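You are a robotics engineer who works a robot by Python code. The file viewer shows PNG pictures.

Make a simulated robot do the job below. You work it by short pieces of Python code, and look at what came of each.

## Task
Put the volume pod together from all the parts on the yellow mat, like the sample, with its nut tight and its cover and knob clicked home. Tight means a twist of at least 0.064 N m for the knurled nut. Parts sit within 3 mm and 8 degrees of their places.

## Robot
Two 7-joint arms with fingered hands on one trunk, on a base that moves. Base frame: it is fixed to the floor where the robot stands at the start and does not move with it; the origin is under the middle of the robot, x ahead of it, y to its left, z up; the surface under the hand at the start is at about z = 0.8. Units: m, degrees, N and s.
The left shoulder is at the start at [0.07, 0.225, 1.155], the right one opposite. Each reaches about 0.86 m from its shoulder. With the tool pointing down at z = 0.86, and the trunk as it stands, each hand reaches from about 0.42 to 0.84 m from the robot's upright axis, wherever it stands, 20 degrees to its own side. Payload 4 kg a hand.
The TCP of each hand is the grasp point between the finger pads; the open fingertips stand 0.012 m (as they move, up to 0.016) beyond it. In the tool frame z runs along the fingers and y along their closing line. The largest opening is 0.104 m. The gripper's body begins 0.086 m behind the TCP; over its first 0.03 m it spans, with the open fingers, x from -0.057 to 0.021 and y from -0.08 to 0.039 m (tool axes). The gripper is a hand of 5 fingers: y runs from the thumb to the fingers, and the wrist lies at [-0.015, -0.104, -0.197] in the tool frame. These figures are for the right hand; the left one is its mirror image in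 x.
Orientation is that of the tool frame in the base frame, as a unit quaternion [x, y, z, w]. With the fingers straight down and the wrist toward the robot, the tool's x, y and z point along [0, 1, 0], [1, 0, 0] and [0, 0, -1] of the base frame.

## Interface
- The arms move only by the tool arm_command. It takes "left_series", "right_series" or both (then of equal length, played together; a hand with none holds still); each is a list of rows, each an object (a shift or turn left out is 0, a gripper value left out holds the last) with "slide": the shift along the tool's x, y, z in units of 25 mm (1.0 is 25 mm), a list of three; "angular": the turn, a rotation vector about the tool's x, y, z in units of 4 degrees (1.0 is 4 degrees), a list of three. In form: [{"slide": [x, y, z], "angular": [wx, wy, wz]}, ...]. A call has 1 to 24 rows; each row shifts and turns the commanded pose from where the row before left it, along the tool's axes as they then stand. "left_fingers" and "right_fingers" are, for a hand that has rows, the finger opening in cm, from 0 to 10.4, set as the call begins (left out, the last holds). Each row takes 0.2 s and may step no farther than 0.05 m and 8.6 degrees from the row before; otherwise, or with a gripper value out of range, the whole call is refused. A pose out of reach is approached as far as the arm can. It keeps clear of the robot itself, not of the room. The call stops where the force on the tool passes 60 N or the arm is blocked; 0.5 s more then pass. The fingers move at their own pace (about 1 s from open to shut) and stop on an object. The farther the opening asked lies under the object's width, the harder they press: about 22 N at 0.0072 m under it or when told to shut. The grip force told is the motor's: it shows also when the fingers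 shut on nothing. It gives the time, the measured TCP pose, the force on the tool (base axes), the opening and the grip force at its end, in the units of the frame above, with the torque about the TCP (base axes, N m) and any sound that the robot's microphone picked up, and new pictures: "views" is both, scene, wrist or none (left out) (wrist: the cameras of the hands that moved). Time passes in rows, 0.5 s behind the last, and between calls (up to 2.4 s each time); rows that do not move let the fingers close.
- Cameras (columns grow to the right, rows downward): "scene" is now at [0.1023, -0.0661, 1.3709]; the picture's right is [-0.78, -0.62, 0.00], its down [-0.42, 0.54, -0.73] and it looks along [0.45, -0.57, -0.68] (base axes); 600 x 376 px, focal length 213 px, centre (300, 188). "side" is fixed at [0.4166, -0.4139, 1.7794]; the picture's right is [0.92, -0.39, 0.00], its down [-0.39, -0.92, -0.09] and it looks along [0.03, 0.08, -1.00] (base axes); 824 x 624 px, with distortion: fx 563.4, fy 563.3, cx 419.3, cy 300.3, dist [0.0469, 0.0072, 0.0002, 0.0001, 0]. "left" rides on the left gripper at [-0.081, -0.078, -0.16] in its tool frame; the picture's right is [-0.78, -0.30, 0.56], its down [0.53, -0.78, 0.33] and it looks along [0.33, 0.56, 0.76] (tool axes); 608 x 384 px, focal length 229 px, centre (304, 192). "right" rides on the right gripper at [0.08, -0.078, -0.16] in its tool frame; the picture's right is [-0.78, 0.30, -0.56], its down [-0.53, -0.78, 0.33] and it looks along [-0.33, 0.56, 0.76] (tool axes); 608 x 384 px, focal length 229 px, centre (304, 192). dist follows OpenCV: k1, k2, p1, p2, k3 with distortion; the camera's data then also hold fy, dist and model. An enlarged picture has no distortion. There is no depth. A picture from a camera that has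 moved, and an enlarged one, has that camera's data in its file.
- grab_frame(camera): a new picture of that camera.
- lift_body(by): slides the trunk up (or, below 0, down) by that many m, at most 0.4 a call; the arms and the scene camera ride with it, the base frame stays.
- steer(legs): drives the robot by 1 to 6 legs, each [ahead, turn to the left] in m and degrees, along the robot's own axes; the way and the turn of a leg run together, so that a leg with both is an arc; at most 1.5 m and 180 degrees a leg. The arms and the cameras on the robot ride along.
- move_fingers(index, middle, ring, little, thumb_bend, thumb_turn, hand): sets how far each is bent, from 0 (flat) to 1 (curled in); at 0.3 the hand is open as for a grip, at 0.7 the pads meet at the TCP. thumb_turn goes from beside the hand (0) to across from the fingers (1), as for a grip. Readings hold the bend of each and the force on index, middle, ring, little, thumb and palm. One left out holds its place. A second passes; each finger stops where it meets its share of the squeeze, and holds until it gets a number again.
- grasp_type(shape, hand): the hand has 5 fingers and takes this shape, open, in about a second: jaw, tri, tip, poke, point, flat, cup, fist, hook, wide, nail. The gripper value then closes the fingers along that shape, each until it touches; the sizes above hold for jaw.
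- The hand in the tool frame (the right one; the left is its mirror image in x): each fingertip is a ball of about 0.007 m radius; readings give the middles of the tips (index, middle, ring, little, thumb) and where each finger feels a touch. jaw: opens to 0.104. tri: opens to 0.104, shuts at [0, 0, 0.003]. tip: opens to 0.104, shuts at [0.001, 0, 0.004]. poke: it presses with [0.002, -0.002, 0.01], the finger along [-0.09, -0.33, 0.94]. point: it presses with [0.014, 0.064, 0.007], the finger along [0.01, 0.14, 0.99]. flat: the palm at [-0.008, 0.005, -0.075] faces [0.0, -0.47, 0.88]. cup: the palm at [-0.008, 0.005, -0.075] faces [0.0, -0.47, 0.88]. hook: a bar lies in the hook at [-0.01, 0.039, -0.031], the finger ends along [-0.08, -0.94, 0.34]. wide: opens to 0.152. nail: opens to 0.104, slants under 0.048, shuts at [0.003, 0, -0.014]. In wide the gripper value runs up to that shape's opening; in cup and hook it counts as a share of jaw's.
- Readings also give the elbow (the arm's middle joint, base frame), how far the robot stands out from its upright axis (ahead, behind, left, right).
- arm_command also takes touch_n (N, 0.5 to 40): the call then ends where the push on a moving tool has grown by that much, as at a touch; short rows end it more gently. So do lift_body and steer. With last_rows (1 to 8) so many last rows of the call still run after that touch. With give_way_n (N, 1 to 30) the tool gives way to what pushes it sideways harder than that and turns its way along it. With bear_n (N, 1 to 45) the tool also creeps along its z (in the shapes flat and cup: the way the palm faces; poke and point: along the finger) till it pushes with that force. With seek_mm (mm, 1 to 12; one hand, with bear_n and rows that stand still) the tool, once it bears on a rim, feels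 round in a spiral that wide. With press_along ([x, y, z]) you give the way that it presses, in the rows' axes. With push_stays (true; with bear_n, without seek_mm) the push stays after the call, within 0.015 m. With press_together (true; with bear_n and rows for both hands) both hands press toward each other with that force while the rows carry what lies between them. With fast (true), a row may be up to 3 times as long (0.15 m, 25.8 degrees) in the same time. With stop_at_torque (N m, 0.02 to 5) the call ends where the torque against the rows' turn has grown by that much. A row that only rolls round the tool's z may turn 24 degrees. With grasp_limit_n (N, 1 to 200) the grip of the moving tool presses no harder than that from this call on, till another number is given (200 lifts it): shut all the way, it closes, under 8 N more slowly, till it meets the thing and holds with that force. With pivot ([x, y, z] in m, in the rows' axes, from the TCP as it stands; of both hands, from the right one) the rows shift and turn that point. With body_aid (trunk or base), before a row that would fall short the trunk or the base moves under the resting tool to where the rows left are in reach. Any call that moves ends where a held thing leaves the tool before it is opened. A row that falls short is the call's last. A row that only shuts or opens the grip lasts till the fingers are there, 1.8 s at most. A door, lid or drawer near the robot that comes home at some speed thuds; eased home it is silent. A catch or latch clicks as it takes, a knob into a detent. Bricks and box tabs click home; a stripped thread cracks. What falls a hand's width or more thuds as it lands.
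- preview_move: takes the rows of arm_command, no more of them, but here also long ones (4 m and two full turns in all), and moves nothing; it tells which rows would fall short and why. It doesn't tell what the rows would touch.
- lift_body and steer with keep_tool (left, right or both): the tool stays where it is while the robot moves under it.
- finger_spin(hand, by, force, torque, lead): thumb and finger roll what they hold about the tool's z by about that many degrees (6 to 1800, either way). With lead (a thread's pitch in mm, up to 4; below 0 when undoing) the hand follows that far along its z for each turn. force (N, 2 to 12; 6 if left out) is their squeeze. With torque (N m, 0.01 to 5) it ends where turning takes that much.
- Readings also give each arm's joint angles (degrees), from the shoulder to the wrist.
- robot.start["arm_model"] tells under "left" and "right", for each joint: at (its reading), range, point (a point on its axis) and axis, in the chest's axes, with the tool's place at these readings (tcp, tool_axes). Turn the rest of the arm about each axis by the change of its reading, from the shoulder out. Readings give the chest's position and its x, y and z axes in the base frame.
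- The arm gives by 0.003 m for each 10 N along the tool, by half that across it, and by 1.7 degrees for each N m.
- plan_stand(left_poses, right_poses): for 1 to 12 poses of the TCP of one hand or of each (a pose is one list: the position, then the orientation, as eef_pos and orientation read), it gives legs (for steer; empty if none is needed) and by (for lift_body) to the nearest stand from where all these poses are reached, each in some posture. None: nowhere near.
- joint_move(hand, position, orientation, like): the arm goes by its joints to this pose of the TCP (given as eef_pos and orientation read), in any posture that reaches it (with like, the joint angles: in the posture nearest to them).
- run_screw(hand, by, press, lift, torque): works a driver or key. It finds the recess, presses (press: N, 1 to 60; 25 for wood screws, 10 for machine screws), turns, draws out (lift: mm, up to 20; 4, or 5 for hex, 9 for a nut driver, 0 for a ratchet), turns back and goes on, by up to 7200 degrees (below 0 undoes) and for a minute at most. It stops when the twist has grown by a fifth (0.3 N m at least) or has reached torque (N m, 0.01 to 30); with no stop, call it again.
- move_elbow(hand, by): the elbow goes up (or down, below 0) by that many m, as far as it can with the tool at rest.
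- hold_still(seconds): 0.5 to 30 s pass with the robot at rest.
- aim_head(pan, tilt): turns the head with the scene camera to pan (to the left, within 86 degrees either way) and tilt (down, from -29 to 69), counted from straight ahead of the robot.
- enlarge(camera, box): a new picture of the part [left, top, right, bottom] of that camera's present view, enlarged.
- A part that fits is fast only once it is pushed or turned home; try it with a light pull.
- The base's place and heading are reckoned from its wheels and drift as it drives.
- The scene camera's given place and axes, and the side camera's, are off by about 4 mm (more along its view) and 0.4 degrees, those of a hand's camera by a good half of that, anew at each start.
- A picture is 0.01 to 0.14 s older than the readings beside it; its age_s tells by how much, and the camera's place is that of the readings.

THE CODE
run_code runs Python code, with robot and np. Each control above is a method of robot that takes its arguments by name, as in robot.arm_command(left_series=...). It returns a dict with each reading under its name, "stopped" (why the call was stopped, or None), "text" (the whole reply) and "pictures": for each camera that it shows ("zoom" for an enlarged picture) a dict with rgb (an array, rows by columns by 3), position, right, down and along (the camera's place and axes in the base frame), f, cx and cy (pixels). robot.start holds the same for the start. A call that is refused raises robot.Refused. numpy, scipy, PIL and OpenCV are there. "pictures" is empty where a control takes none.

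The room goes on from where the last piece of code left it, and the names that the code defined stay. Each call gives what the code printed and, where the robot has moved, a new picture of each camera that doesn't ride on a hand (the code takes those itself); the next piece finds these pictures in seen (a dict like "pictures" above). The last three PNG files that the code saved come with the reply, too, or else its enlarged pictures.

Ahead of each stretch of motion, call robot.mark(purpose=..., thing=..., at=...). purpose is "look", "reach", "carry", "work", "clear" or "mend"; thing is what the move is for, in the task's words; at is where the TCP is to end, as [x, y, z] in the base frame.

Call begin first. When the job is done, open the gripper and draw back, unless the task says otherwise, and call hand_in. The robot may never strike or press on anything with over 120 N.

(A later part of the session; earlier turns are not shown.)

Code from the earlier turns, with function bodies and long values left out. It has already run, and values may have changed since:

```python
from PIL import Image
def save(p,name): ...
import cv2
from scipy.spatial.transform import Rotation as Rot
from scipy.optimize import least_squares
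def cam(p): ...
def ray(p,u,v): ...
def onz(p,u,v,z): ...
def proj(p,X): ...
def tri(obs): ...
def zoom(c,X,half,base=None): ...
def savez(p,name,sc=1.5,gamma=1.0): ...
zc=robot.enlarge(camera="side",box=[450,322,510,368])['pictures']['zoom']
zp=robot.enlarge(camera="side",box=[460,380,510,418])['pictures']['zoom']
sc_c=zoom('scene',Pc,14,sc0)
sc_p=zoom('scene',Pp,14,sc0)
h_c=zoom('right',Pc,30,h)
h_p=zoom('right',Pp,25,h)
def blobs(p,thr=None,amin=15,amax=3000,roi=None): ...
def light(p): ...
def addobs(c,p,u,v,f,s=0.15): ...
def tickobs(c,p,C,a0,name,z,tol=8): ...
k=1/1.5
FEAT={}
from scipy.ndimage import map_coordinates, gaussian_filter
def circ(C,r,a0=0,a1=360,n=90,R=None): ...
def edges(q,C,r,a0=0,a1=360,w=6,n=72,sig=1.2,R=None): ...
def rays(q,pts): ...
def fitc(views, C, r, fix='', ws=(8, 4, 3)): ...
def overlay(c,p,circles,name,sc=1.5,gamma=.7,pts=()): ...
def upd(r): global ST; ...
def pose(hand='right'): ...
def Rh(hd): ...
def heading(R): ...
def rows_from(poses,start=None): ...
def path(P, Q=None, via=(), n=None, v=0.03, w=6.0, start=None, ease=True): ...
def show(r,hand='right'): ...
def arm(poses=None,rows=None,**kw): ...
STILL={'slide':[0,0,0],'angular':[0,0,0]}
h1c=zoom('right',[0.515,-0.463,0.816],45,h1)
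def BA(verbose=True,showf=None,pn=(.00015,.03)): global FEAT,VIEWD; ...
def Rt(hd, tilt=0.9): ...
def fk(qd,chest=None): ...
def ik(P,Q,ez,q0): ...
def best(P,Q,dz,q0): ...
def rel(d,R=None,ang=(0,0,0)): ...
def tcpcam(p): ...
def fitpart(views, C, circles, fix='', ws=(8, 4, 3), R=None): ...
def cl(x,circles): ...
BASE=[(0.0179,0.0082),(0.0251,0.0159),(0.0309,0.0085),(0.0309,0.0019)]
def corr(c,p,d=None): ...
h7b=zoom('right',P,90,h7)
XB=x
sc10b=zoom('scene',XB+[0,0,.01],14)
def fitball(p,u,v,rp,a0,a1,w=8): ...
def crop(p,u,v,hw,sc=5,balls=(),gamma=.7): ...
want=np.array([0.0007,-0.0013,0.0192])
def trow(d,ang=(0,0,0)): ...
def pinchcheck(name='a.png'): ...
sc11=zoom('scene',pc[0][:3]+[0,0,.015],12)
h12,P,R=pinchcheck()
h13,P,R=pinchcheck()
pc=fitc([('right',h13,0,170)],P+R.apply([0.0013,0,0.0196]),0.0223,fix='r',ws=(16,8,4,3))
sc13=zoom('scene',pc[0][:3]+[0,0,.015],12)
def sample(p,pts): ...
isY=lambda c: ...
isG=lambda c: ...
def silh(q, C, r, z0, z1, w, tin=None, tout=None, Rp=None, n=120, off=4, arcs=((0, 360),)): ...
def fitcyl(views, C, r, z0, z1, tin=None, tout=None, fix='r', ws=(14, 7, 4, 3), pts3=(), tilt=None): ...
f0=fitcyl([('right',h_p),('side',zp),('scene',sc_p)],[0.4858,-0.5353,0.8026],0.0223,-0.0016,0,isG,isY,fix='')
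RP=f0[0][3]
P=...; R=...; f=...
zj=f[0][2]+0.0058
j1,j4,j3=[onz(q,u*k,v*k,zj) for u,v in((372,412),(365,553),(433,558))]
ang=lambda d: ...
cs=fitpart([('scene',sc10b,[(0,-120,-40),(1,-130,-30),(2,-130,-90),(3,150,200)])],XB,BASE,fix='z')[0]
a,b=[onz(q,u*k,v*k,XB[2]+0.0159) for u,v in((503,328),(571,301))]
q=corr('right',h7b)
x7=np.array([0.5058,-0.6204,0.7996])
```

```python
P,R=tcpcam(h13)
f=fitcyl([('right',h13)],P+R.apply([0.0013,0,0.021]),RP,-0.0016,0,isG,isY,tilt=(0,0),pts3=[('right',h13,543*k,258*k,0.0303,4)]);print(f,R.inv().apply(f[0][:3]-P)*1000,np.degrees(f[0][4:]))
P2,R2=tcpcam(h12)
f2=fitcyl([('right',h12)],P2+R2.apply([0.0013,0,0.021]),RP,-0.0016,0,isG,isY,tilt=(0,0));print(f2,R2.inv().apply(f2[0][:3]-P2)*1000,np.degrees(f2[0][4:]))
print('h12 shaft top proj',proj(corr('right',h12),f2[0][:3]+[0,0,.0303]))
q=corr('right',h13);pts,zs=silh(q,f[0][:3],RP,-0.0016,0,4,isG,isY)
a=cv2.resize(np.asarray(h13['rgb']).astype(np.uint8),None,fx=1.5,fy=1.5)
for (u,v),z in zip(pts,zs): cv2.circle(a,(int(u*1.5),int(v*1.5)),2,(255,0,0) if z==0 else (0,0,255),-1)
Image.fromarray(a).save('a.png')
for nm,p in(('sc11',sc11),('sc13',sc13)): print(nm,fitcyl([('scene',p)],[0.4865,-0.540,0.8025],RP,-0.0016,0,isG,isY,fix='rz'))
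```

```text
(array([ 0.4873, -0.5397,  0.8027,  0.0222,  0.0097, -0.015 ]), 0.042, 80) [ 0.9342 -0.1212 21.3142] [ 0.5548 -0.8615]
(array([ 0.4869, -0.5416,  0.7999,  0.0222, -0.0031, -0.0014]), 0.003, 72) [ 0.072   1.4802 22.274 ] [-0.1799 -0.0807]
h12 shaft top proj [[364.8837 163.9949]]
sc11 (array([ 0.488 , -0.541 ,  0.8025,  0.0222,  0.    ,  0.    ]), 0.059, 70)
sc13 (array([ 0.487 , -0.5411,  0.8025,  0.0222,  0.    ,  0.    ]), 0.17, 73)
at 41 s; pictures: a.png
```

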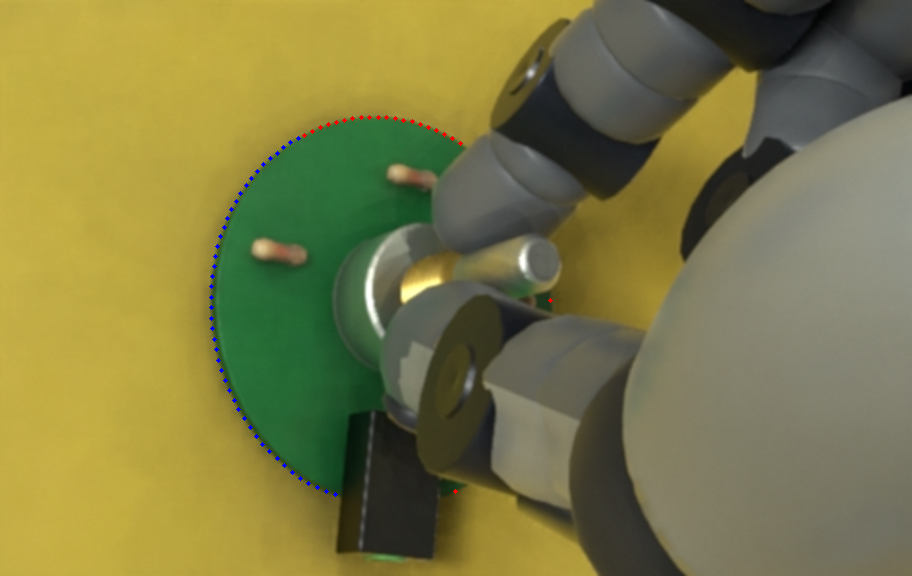

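```python
offP=np.array([0.0009,-0.0001,0.0213]);Bw=np.array([0.4870,-0.5410,0.8027])
P,R=tcpcam(h13);P=Bw-R.apply(offP)
Q=Rh(-39.3);tg=np.array([XB[0],XB[1],0.8225])-Q.apply(offP)
robot.mark(purpose="carry",thing="board with the potentiometer",at=[float(tg[0]),float(tg[1]),0.832])
ps=path(tg,Q,via=[[P[0],P[1],0.855],[P[0],P[1],0.865],[tg[0],tg[1],0.865]],n=12,start=(P,R))
for a,_ in ps: print(a)
r=arm(rows=rows_from(ps,start=(P,R)))
hp=robot.grab_frame(camera='right')['pictures']['right'];P,R=tcpcam(hp);h14=zoom('right',P+[0,0,-0.025],75,hp);savez(h14,'a.png',1.5,.7)
sc14=zoom('scene',XB+[0,0,.022],14);overlay('scene',sc14,cl(XB,BASE),'b.png')
```

```text
[ 0.4872 -0.5419  0.8294]
[ 0.4873 -0.5424  0.837 ]
[ 0.4879 -0.5449  0.8459]
[ 0.4895 -0.552   0.8534]
[ 0.4918 -0.5624  0.8576]
[ 0.4943 -0.5738  0.8594]
[ 0.4969 -0.5854  0.8596]
[ 0.4994 -0.5966  0.8586]
[ 0.5016 -0.6067  0.8565]
[ 0.5035 -0.6152  0.8533]
[ 0.5048 -0.6211  0.8488]
[ 0.5052 -0.623   0.8438]
t 44.0 stopped None | pos [ 0.5077 -0.6231  0.8433] hd -38.92 z-axis [-0.0009 -0.0027 -1.    ]
  F [1.4, -0.3, 1.1] M [0.0, 0.05, -0.02] w 0.0041 grip 4.2 ff [3.9, 0.0, 0.1, 0.0, 3.8, 0.0]
  tips [[0.0007, 0.0071, 0.0042], [-0.0087, -0.0034, -0.0547], [-0.0252, -0.0049, -0.0624], [-0.0353, -0.0059, -0.0679], [0.0011, -0.0099, 0.0025]]
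  right_shape: tip | right_bend: [0.69, 0.98, 1.0, 1.0, 0.68, 1.0] | right_touch: [[0.0008, 0.0015, 0.0043], -, -, -, [0.0004, -0.0051, 0.0024]] | right_joint angles: [-21.5, 107.7, -0.3, 88.1, 76.0, -42.5, 56.0] | right_elbow: [0.1249, -0.541, 1.1488] | right joints allow a turn about the tool's z of: [100.0, -80.0] | robot x, y, heading: [-0.0003, -0.0005, 0.1] | chest position: [0.0004, -0.0004, 1.0618]
at 44 s; pictures: scene, side, a.png, b.png
```

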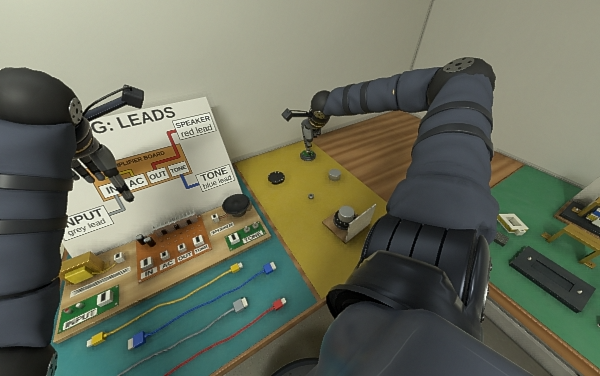

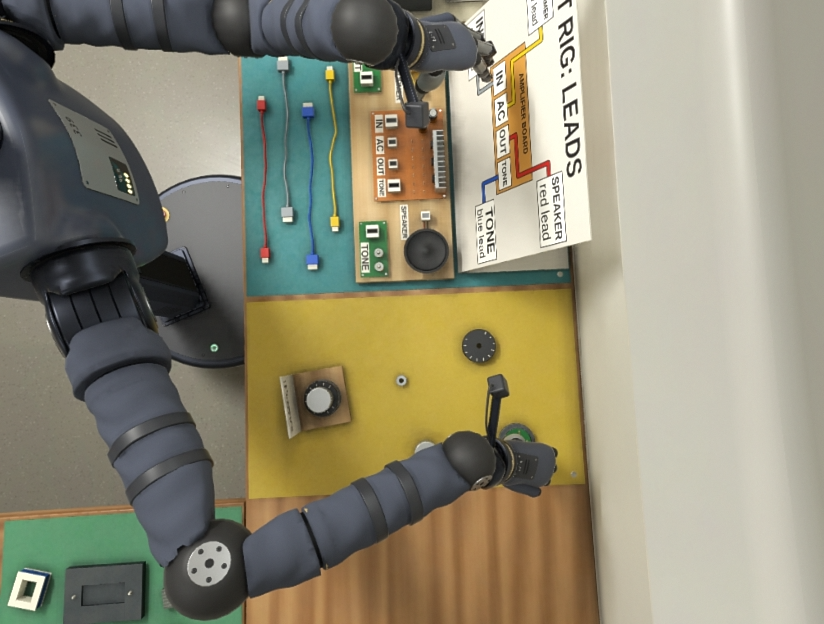

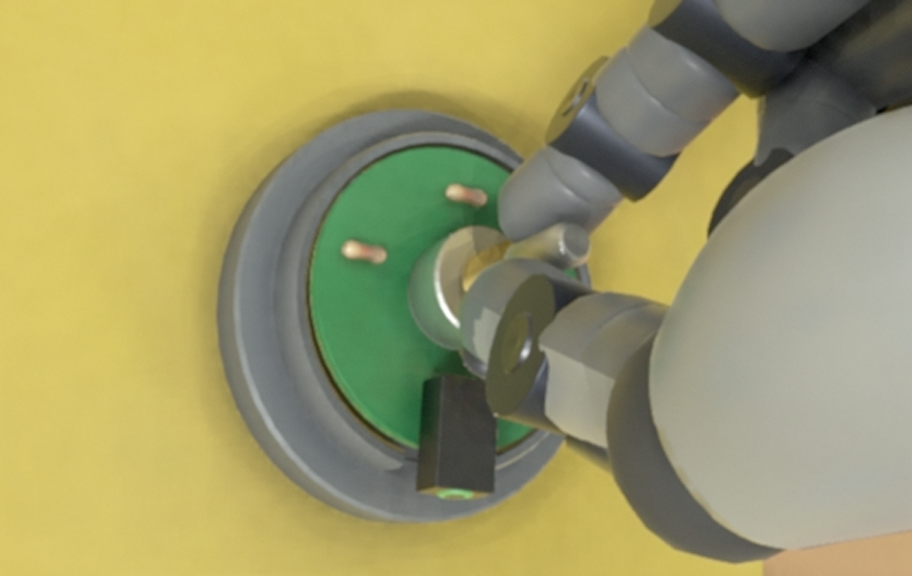

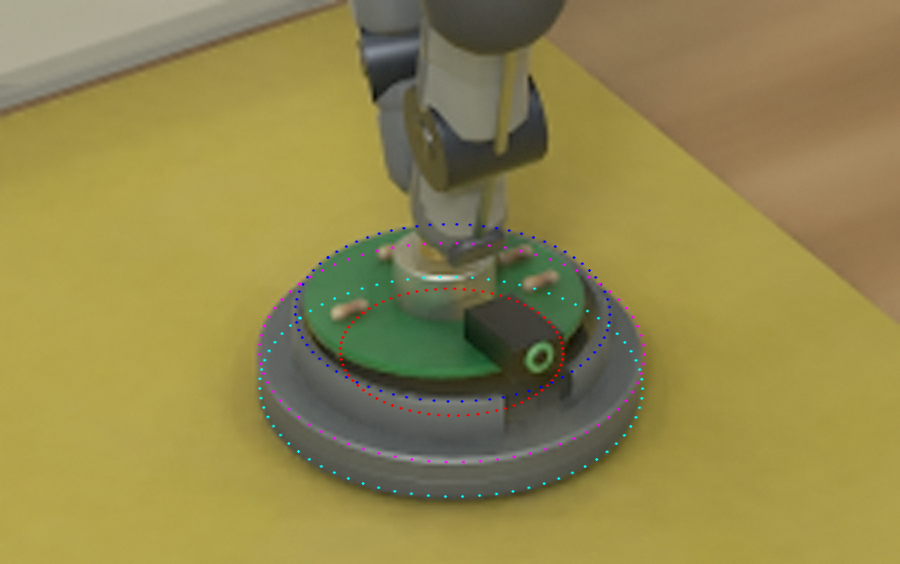

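```python
sd14=zoom('side',XB+[0,0,.02],26)
def alignto(c,p,Xseen,Xtrue):
    # copy of the picture with its camera shifted so that a reference seen at Xseen lands on Xtrue
    q=dict(p);q['position']=np.array(p['position'])+(np.array(Xtrue)-np.array(Xseen));return q
bh=fitpart([('right',h14,[(2,-60,0),(3,20,160),(1,-60,-10)])],P+[0,0,-0.0425],BASE,ws=(12,6,4,3));print('base hand',bh)
bs=fitpart([('scene',sc14,[(3,50,200),(2,-140,-110),(2,0,30)])],XB,BASE,fix='z');print('base scene',bs)
bd=fitpart([('side',sd14,[(2,-20,60),(3,80,140)])],XB,BASE,fix='z');print('base side',bd)
h14a=alignto('right',h14,bh[0],XB);sc14a=alignto('scene',sc14,bs[0],XB)
notG=lambda c:~isG(c)
f=fitcyl([('right',h14a),('scene',sc14a),('side',sd14)],[XB[0],XB[1],0.8215],RP,0,0,isG,notG,tilt=(0,0),pts3=[('right',h14a,573*k,243*k,0.0303,6)],ws=(10,6,4,3))
print(f,'offset mm',(f[0][:3]-XB)*1000,'tilt',np.degrees(f[0][4:]))
def ov2(c,p,f,base,name,sc=1.5,extra=()):
    q=corr(c,p);a=255*(np.asarray(p['rgb']).astype(np.float32)/255)**.7
    a=np.clip(cv2.resize(a,None,fx=sc,fy=sc,interpolation=cv2.INTER_CUBIC),0,255).astype(np.uint8)
    M=Rot.from_rotvec([f[4],f[5],0]).as_matrix()
    L=[(circ(f[:3],f[3],n=73,R=M),(255,0,0))]+[(circ(f[:3]+M@[0,0,dz],r_,n=37,R=M),(255,0,255)) for r_,dz in extra]+[(circ(x[:3],x[3],n=73),(0,0,255)) for x in base]
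    for PP,col in L:
        for u,v in proj(q,PP)*sc-.5: cv2.circle(a,(int(round(u*16)),int(round(v*16))),14,col,-1,cv2.LINE_AA,4)
    Image.fromarray(a).save(name)
ex=[(0.008,0.008),(0.003,0.0303)]
ov2('right',h14a,f[0],cl(XB,BASE)[1:],'a.png',extra=ex);ov2('scene',sc14a,f[0],cl(XB,BASE)[1:],'b.png',extra=ex);ov2('side',sd14,f[0],cl(XB,BASE)[1:],'c.png',1,extra=ex)
```

```text
base hand (array([ 0.5055, -0.6221,  0.8003]), 0.055, 60)
base scene (array([ 0.5045, -0.6205,  0.8009]), 0.124, 49)
base side (array([ 0.5058, -0.6221,  0.8009]), 0.021, 32)
(array([ 0.5065, -0.6206,  0.8209,  0.0222,  0.0045,  0.0294]), 0.167, 172) offset mm [ 0.7521  1.6198 19.9272] tilt [0.2563 1.6867]
at 44 s; pictures: a.png, b.png, c.png
```

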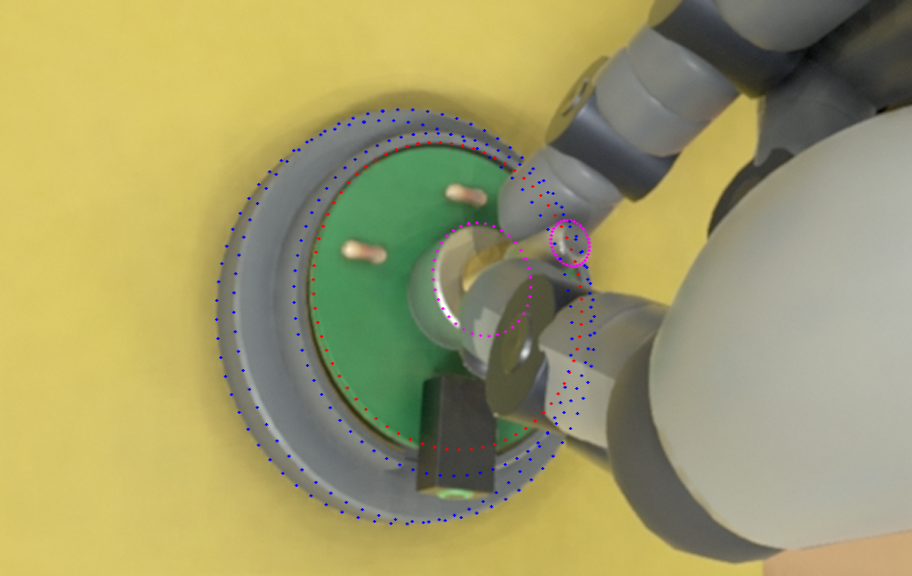

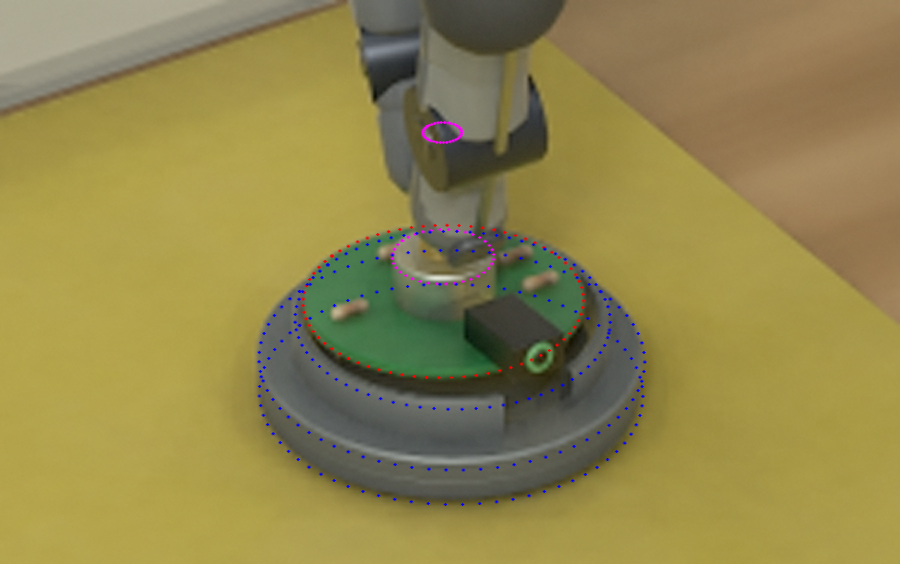

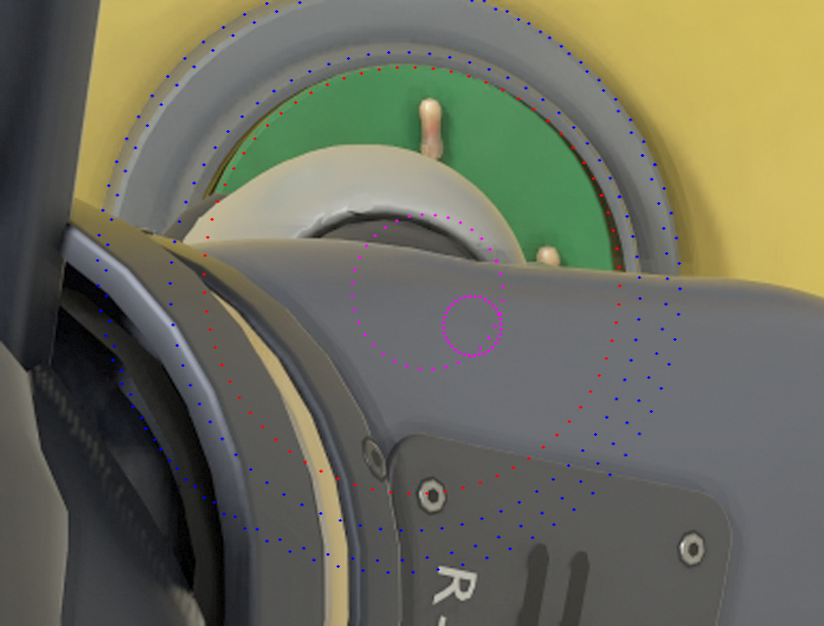

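```python
for nm,vs in (('all',[('right',h14a),('scene',sc14),('side',sd14)]),('hand+side',[('right',h14a),('side',sd14)]),('scene+side',[('scene',sc14),('side',sd14)])):
    ff=fitcyl(vs,[XB[0],XB[1]+.0015,0.8205],RP,0,0,isG,notG,tilt=(0,0),pts3=[('right',h14a,573*k,243*k,0.0303,6)] if nm!='scene+side' else (),ws=(6,4,3))
    print(nm,ff[1:],'offset mm',(ff[0][:3]-XB)*1000,'tilt',np.degrees(ff[0][4:]))
    if nm=='all': f=ff
ov2('right',h14a,f[0],cl(XB,BASE)[1:],'a.png',extra=ex);ov2('scene',sc14,f[0],cl(XB,BASE)[1:],'b.png',extra=ex)
q=corr('right',h14a);zj=f[0][2]+0.0058
j1,j4,j3=[onz(q,u*k,v*k,zj) for u,v in((441,376),(437,485),(494,491))]
print('jack edge',ang(j4-j1),'mid',ang((j3+j4)/2-f[0][:3]), 'rim ends',ang(onz(q,402*k,468*k,XB[2]+.0159)-XB),ang(onz(q,497*k,466*k,XB[2]+.0159)-XB))
```

```text
all (0.102, 212) offset mm [ 0.335   1.8581 18.9048] tilt [-0.5272  2.1934]
hand+side (0.068, 128) offset mm [ 0.1688  2.1467 21.0352] tilt [-3.3161  2.3377]
scene+side (0.073, 137) offset mm [ 0.3365  1.8711 18.9122] tilt [-0.6628  2.1356]
jack edge 162.1290698043156 mid 162.32687448397985 rim ends 146.09179561808133 181.79206722466984
at 44 s; pictures: a.png, b.png
```

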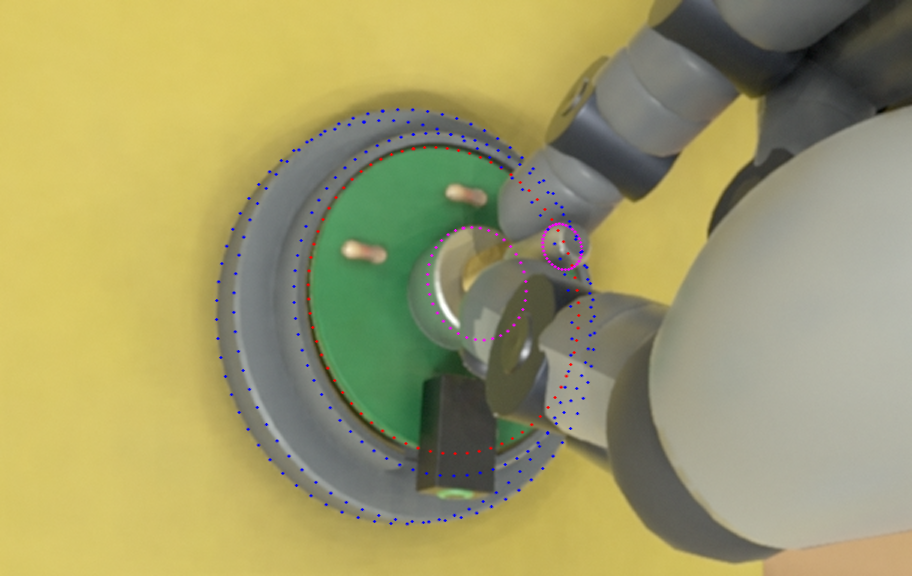

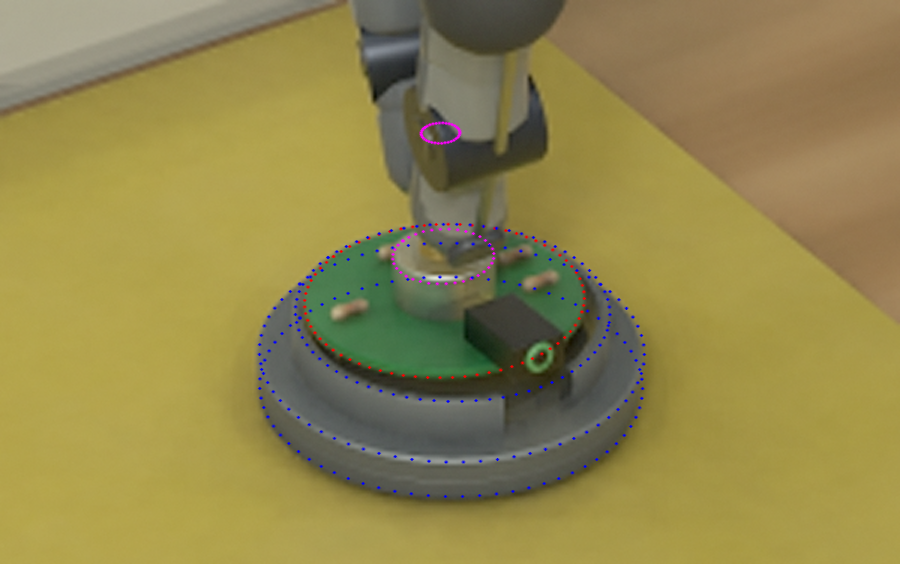

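```python
P,R=tcpcam(h14)
d=np.array([-0.0003,-0.0018,-0.0006])
r=arm(rows=[rel(d*.5,R,(0,0,0.6)),rel(d*.5,R,(0,0,0.6))])
def boardlook(guess,tilt):
    global h15,sc15,sd15
    hp=robot.grab_frame(camera='right')['pictures']['right'];P,R=tcpcam(hp);h15=zoom('right',P+[0,0,-0.025],75,hp)
    sc15=zoom('scene',XB+[0,0,.022],14);sd15=zoom('side',XB+[0,0,.02],26)
    bh=fitpart([('right',h15,[(2,-60,0),(3,20,160),(1,-60,-10)])],[P[0],P[1],P[2]-guess-0.0226],BASE,ws=(14,8,4,3))
    ha=alignto('right',h15,bh[0],XB)
    ff=fitcyl([('right',ha),('scene',sc15),('side',sd15)],[XB[0],XB[1],XB[2]+guess],RP,0,0,isG,notG,tilt=tilt,ws=(12,6,4,3))
    print(bh,ff[1:],'offset mm',(ff[0][:3]-XB)*1000,'tilt',np.degrees(ff[0][4:]))
    ov2('right',ha,ff[0],cl(XB,BASE)[1:],'a.png',extra=ex);ov2('scene',sc15,ff[0],cl(XB,BASE)[1:],'b.png',extra=ex);ov2('side',sd15,ff[0],cl(XB,BASE)[1:],'c.png',1)
    return ff,P,R
f,P,R=boardlook(0.0187,f[0][4:])
```

```text
t 44.7 stopped None | pos [ 0.5061 -0.6263  0.8428] hd -40.46 z-axis [ 0.  0. -1.]
  F [-0.7, -0.8, -1.1] M [-0.01, 0.0, -0.02] w 0.0041 grip 3.8 ff [3.9, 0.0, 0.0, 0.0, 3.8, 0.1]
  tips [[0.0007, 0.0071, 0.0042], [-0.0087, -0.0034, -0.0547], [-0.0252, -0.0049, -0.0624], [-0.0353, -0.0059, -0.0679], [0.0011, -0.0099, 0.0025]]
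  right_shape: tip | right_bend: [0.69, 0.98, 1.0, 1.0, 0.68, 1.0] | right_touch: [[0.002, 0.0017, 0.005], -, -, -, [0.0013, -0.0053, 0.0027]] | right_joint angles: [-22.5, 108.1, 0.2, 87.8, 75.6, -42.8, 57.9] | right_elbow: [0.1259, -0.5387, 1.1494] | right joints allow a turn about the tool's z of: [100.0, -80.0] | robot x, y, heading: [-0.0003, -0.0005, 0.1] | chest position: [0.0003, -0.0006, 1.0618]
(array([ 0.5059, -0.6262,  0.7923]), 0.128, 49) (0.122, 146) offset mm [ 0.0308 -0.0112 17.7414] tilt [-0.1965  1.7788]
at 45 s; pictures: scene, side, a.png, b.png, c.png
```

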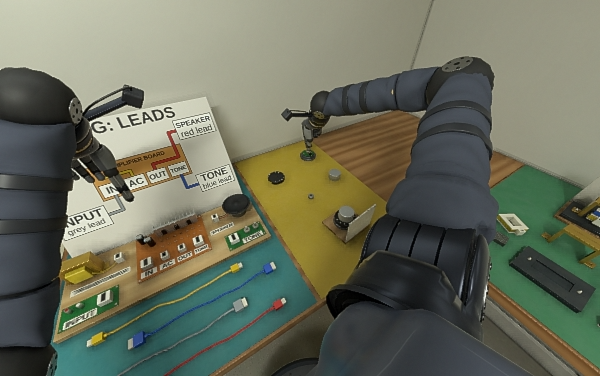

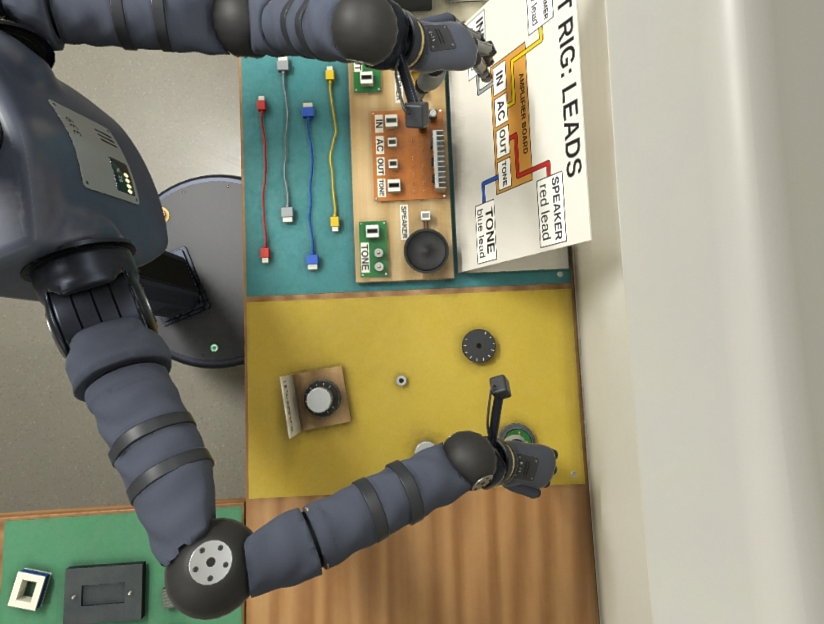

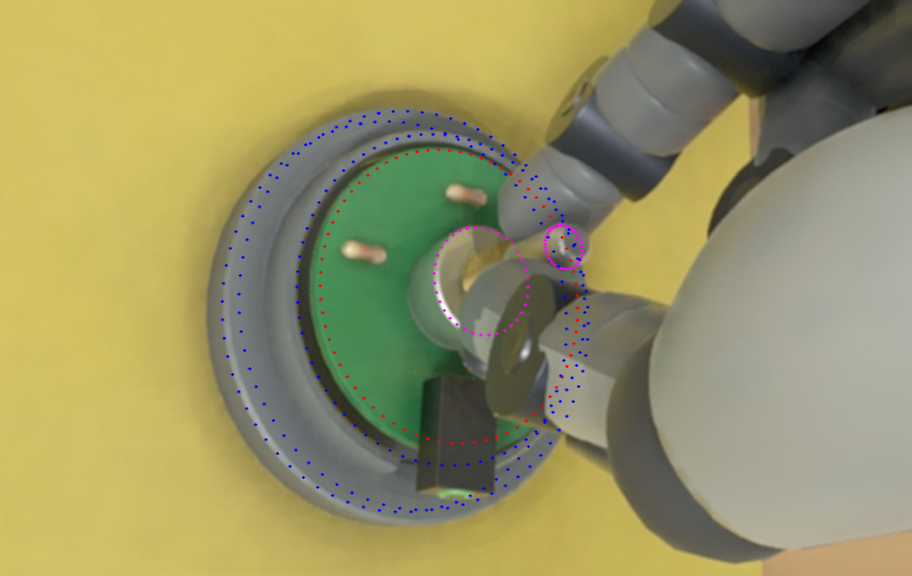

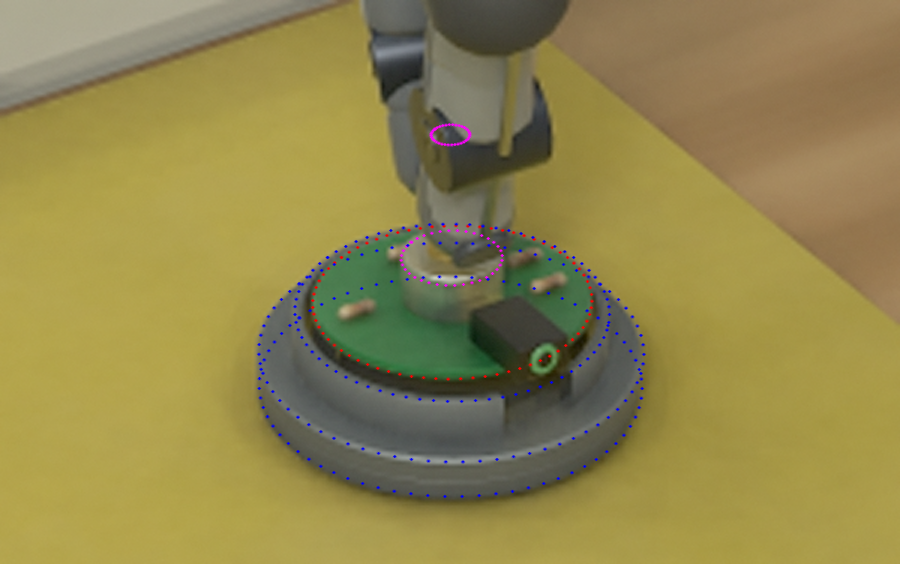

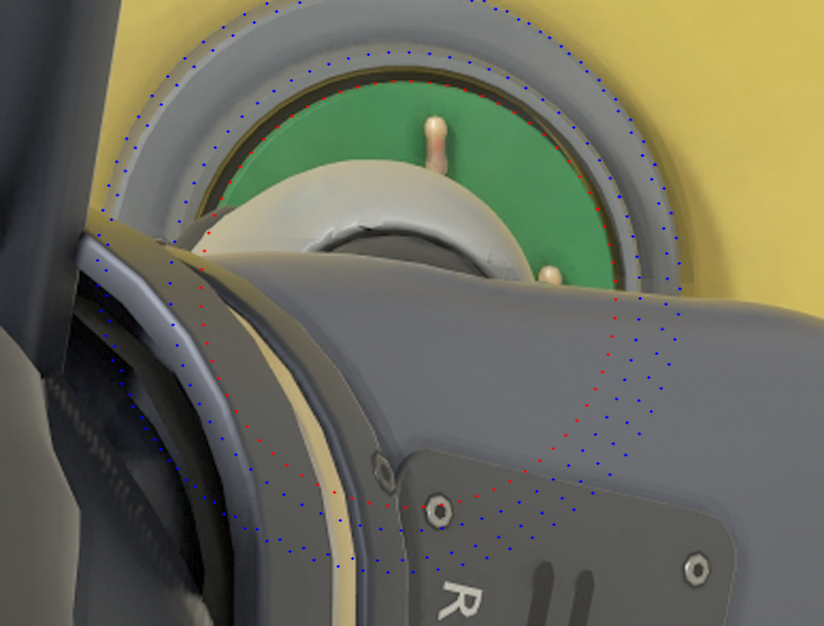

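```python
r=arm(rows=[trow([0,0,0.0012])]*5+[trow([0,0,0.0008])]*5,touch_n=2.0)
def boardlook2(guess,tilt):
    global h15,sc15,sd15
    hp=robot.grab_frame(camera='right')['pictures']['right'];P,R=tcpcam(hp);h15=zoom('right',P+[0,0,-0.02],75,hp)
    sc15=zoom('scene',XB+[0,0,.018],14);sd15=zoom('side',XB+[0,0,.015],26)
    ff=fitcyl([('scene',sc15),('side',sd15)],[XB[0],XB[1],XB[2]+guess],RP,0,0,isG,notG,tilt=tilt,ws=(12,6,4,3))
    print(ff[1:],'offset mm',(ff[0][:3]-XB)*1000,'tilt',np.degrees(ff[0][4:]))
    savez(h15,'a.png',1.5,.7);ov2('scene',sc15,ff[0],cl(XB,BASE)[1:],'b.png',extra=ex);ov2('side',sd15,ff[0],cl(XB,BASE)[1:],'c.png',1)
    return ff,P,R
f,P,R=boardlook2(0.0098,(0,0))
```

```text
t 47.0 stopped None | pos [ 0.5071 -0.6254  0.8349] hd -40.46 z-axis [ 0.0008 -0.0018 -1.    ]
  F [0.1, -0.7, 0.9] M [-0.04, -0.06, 0.01] w 0.004 grip 4.3 ff [4.1, 0.0, 0.0, 0.0, 4.0, 0.0]
  tips [[0.0007, 0.0071, 0.0042], [-0.0087, -0.0034, -0.0547], [-0.0252, -0.0049, -0.0624], [-0.0353, -0.0059, -0.0679], [0.0011, -0.0099, 0.0025]]
  right_shape: tip | right_bend: [0.69, 0.98, 1.0, 1.0, 0.68, 1.0] | right_touch: [[0.0008, 0.0026, 0.005], -, -, -, [0.0009, -0.0039, 0.0034]] | right_joint angles: [-24.2, 107.9, 0.7, 87.9, 74.3, -41.9, 59.3] | right_elbow: [0.1299, -0.5381, 1.146] | right joints allow a turn about the tool's z of: [100.0, -80.0] | robot x, y, heading: [-0.0003, -0.0005, 0.1] | chest position: [0.0002, -0.0004, 1.0618]
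(0.07, 89) offset mm [ 0.8332 -0.4096  9.3628] tilt [-0.1524 -0.4146]
at 47 s; pictures: scene, side, a.png, b.png, c.png
```

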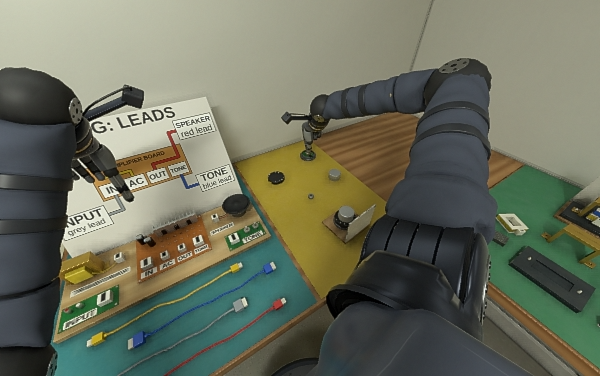

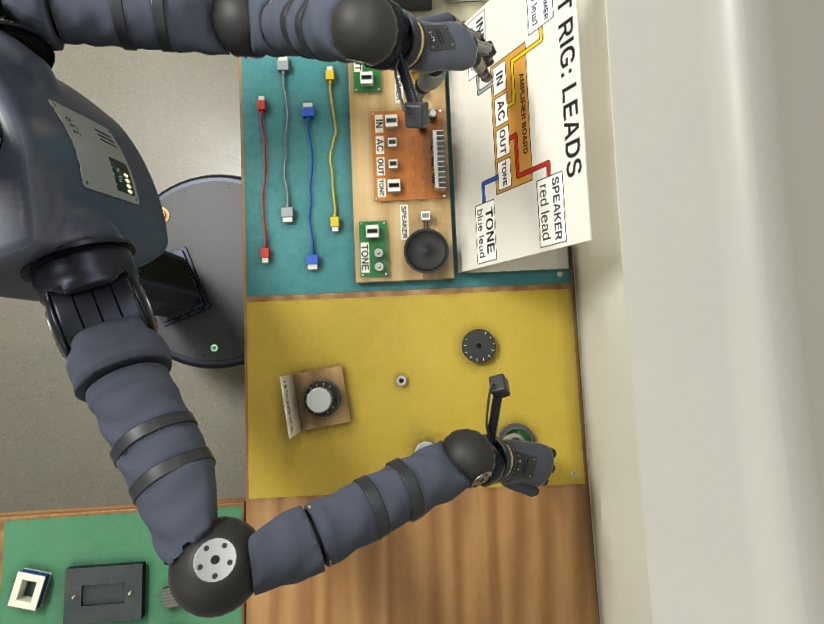

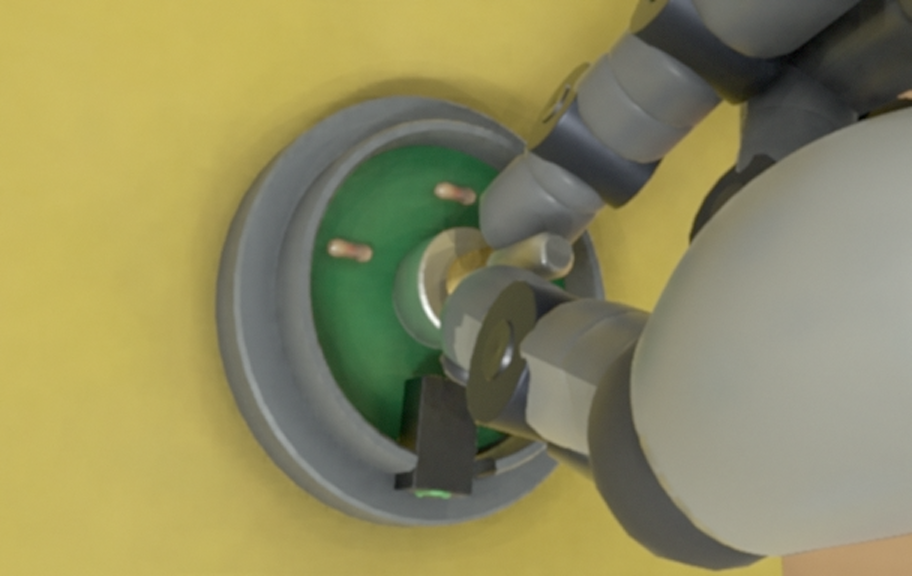

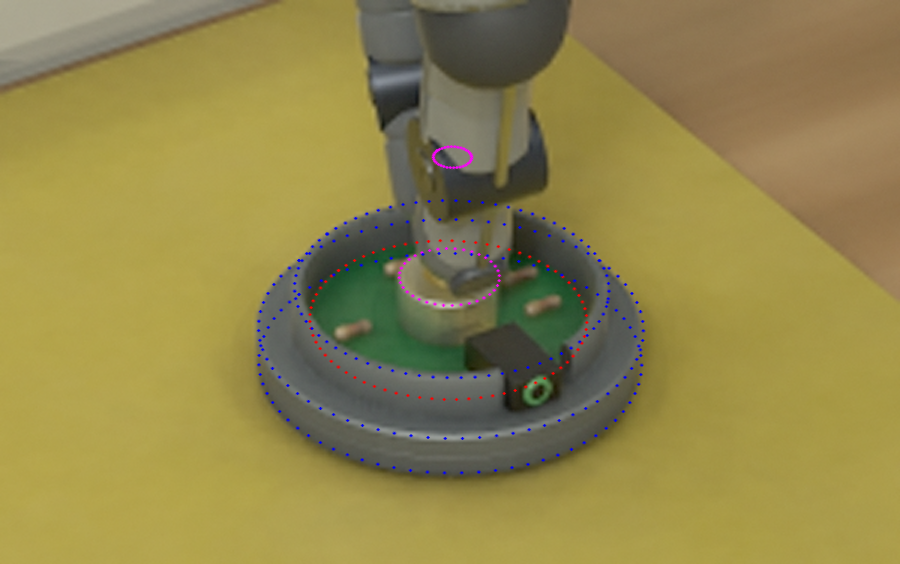

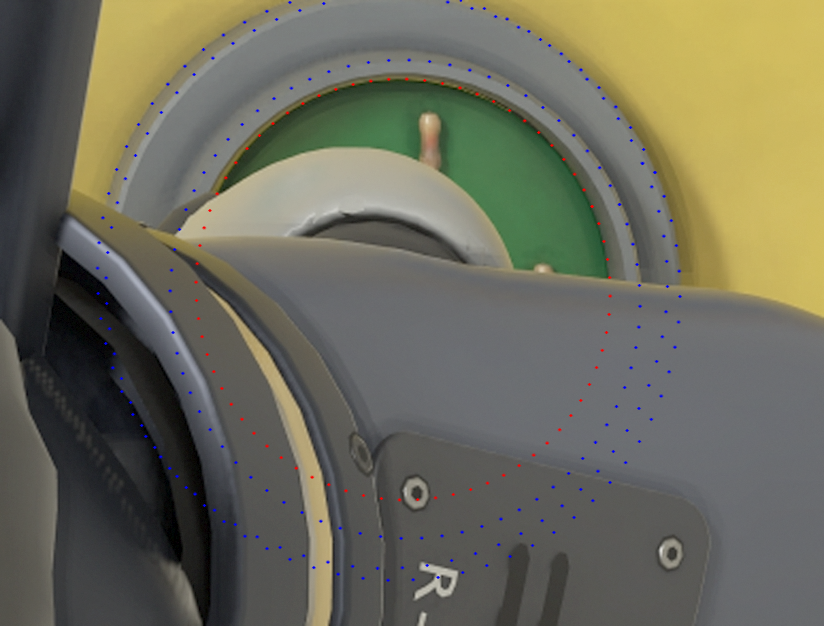

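```python
notY=lambda c:~isY(c)
def basefit(p,guess,c='right'):
    f=fitcyl([(c,p)],guess,0.0309,0.0019,0.0085,notY,isY,ws=(20,10,5,3));return f
bf=basefit(h15,P+[0,0,-0.032]);print(bf)
bh=fitpart([('right',h15,[(2,-50,0),(3,30,150),(1,-60,-10)])],bf[0][:3],BASE,ws=(5,4,3));print(bh)
for nm,b in (('silh',bf[0][:3]),('circles',bh[0])):
    q=corr('right',alignto('right',h15,b,XB))
    for dz in (0.0098,):
        print(nm,'shaft top',(onz(q,556*k,255*k,XB[2]+dz+0.0303)-XB)*1000)
overlay('right',h15,cl(bh[0],BASE)+[[*bh[0][:2],bh[0][2]+0.0098,RP],[*bh[0][:2],bh[0][2]+0.0178,0.008],[*bh[0][:2],bh[0][2]+0.0401,0.003]],'a.png')
```

```text
(array([ 0.5066, -0.623 ,  0.7991,  0.0309,  0.    ,  0.    ]), 0.048, 96)
(array([ 0.5066, -0.623 ,  0.799 ]), 0.049, 57)
silh shaft top [ 0.434  -0.2193 40.1   ]
circles shaft top [ 0.4005 -0.2515 40.1   ]
at 47 s; pictures: a.png
```

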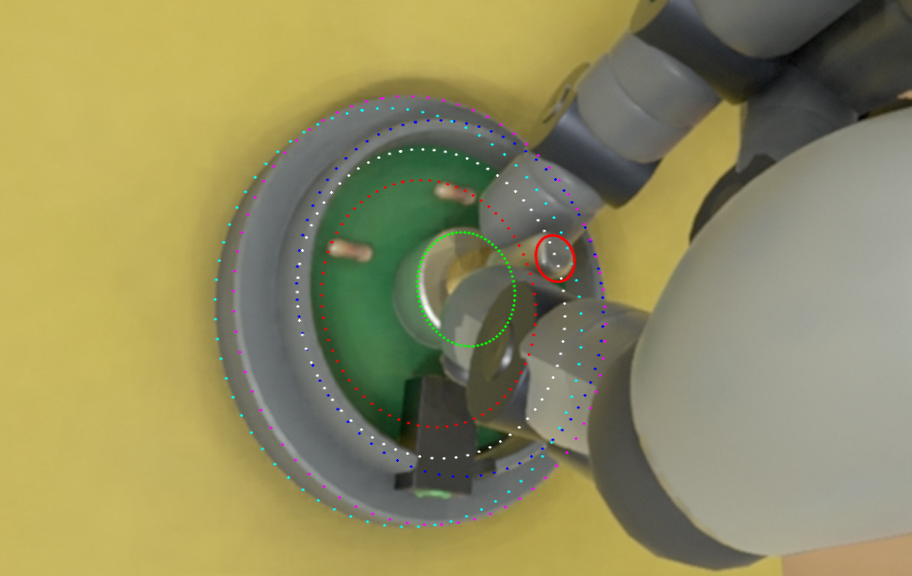

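```python
def fitticks(T,ks):
    T=np.array(T);ks=np.array(ks)
    def f(x):
        a=x[3]+np.radians(27*ks);return (np.stack([x[0]+x[2]*np.cos(a),x[1]+x[2]*np.sin(a)],1)-T[:,:2]).ravel()*1000
    s=least_squares(f,[T[:,0].mean(),T[:,1].mean(),0.024,np.radians(129)],x_scale=[1e-3,1e-3,1e-3,.02]);return s.x,np.abs(s.fun).max()
T=[FEAT['cov%d'%i] for i in range(11)];xx,e=fitticks(T,range(11));RTK=xx[2];ZC=np.mean([t[2] for t in T])
XC=np.array([xx[0],xx[1],ZC]);A0=np.degrees(xx[3]);print(XC,'tick r',RTK,'first tick',A0,'notch',A0-45,e)
cf=fitcyl([('side',zc),('scene',sc_c),('right',h_c),('right',h1c)][:3],XC,0.0285,-0.0113,-0.0005,notY,isY,fix='xyz',ws=(6,4,3));print('cover',cf)
ch=fitc([('side',zc,0,360)],XC,0.0046,fix='xyz');print('hole',ch)
robot.mark(purpose="clear",thing="board with the potentiometer",at=[0.506,-0.622,0.865])
P,R=tcpcam(h15);P=P+(XB-bh[0])
r=arm(rows=[STILL],right_fingers=2.2)
robot.mark(purpose="reach",thing="cover",at=[float(XC[0]),float(XC[1]),0.812])
ps=path([XC[0],XC[1],0.852],Rh(-58),via=[[P[0],P[1],0.885],[P[0],P[1],0.895],[XC[0],XC[1]-0.03,0.89]],n=12,start=(P,R))
rows=rows_from(ps,start=(P,R))
print(robot.preview_move(right_series=rows)['text'])
r=arm(rows=rows)
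r=upd(robot.grasp_type(shape="tri",hand="right"));show(r)
h16=robot.grab_frame(camera='right')['pictures']['right'];savez(h16,'a.png')
sd16=zoom('side',XB+[0,0,.015],26);overlay('side',sd16,cl(XB,BASE)[1:],'b.png',1)
sc16=zoom('scene',XB+[0,0,.02],14);overlay('scene',sc16,[],'c.png')
```

```text
[ 0.5123 -0.4496  0.8121] tick r 0.024222174488727804 first tick 129.47034148310573 notch 84.47034148310573 0.051288811380223454
cover (array([ 0.5123, -0.4496,  0.8121,  0.0286,  0.    ,  0.    ]), 0.154, 269)
hole (array([ 0.5123, -0.4496,  0.8121,  0.0045]), 0.061, 72)
t 48.5 stopped None | pos [ 0.5072 -0.625   0.8345] hd -40.46 z-axis [ 0.  0. -1.]
  F [-0.7, 0.5, -0.6] M [-0.01, 0.01, 0.03] w 0.0221 grip 0.1 ff [0.1, 0.1, 0.0, 0.0, 0.0, 0.0]
  tips [[-0.0008, 0.0167, 0.0044], [-0.0084, -0.0039, -0.0477], [-0.0246, -0.0081, -0.0566], [-0.0361, -0.009, -0.0619], [-0.0002, -0.019, 0.0031]]
  right_mean force: [0.0, -0.17, 0.22] | right_shape: tip | right_bend: [0.61, 0.94, 0.96, 0.97, 0.61, 1.0] | right_joint angles: [-24.3, 107.9, 0.8, 87.9, 74.3, -41.9, 59.3] | right_elbow: [0.1299, -0.5381, 1.146] | right joints allow a turn about the tool's z of: [100.0, -80.0] | robot x, y, heading: [-0.0003, -0.0005, 0.1] | chest position: [0.0004, -0.0004, 1.0618]
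every row is in reach
right fingertips at the last pose, as now bent (base frame): [[0.521, -0.466, 0.848], [0.503, -0.452, 0.9], [0.487, -0.457, 0.908], [0.477, -0.462, 0.914], [0.502, -0.435, 0.849]]
t 51.4 stopped None | pos [ 0.5099 -0.4501  0.8521] hd -57.48 z-axis [-0.0019 -0.0006 -1.    ]
  F [0.7, -0.2, -0.7] M [-0.05, -0.04, -0.03] w 0.0221 grip 0.0 ff [0.0, 0.0, 0.1, 0.0, 0.0, 0.0]
  tips [[-0.0008, 0.0167, 0.0044], [-0.0084, -0.0039, -0.0477], [-0.0253, -0.0064, -0.0553], [-0.0371, -0.0084, -0.0622], [-0.0002, -0.019, 0.0031]]
  right_shape: tip | right_bend: [0.61, 0.93, 0.95, 0.96, 0.61, 1.0] | right_joint angles: [-36.3, 128.0, 14.1, 110.0, 69.9, -62.0, 110.4] | right_elbow: [0.2096, -0.4818, 1.2197] | right joints allow a turn about the tool's z of: [110.0, -60.0] | robot x, y, heading: [-0.0003, -0.0005, 0.1] | chest position: [0.0003, -0.0004, 1.0623]
t 52.3 stopped None | pos [ 0.51   -0.4503  0.8522] hd -57.48 z-axis [-0.0019 -0.0006 -1.    ]
  F [-0.1, -0.5, -0.4] M [0.0, 0.02, -0.01] w 0.1005 grip 0.1 ff [0.0, 0.0, 0.1, 0.0, 0.1, 0.0]
  tips [[0.008, 0.0546, 0.0035], [-0.0088, 0.0533, 0.0055], [-0.0253, -0.0064, -0.0553], [-0.0371, -0.0084, -0.0622], [0.0, -0.0576, 0.0019]]
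  right_shape: tri | right_bend: [0.33, 0.34, 0.95, 0.96, 0.3, 0.97] | right_joint angles: [-36.3, 127.9, 14.1, 110.0, 69.9, -61.9, 110.3] | right_elbow: [0.2096, -0.4818, 1.2197] | robot x, y, heading: [-0.0003, -0.0005, 0.1] | chest position: [0.0004, -0.0004, 1.0623]
at 52 s; pictures: scene, side, a.png, b.png, c.png
```

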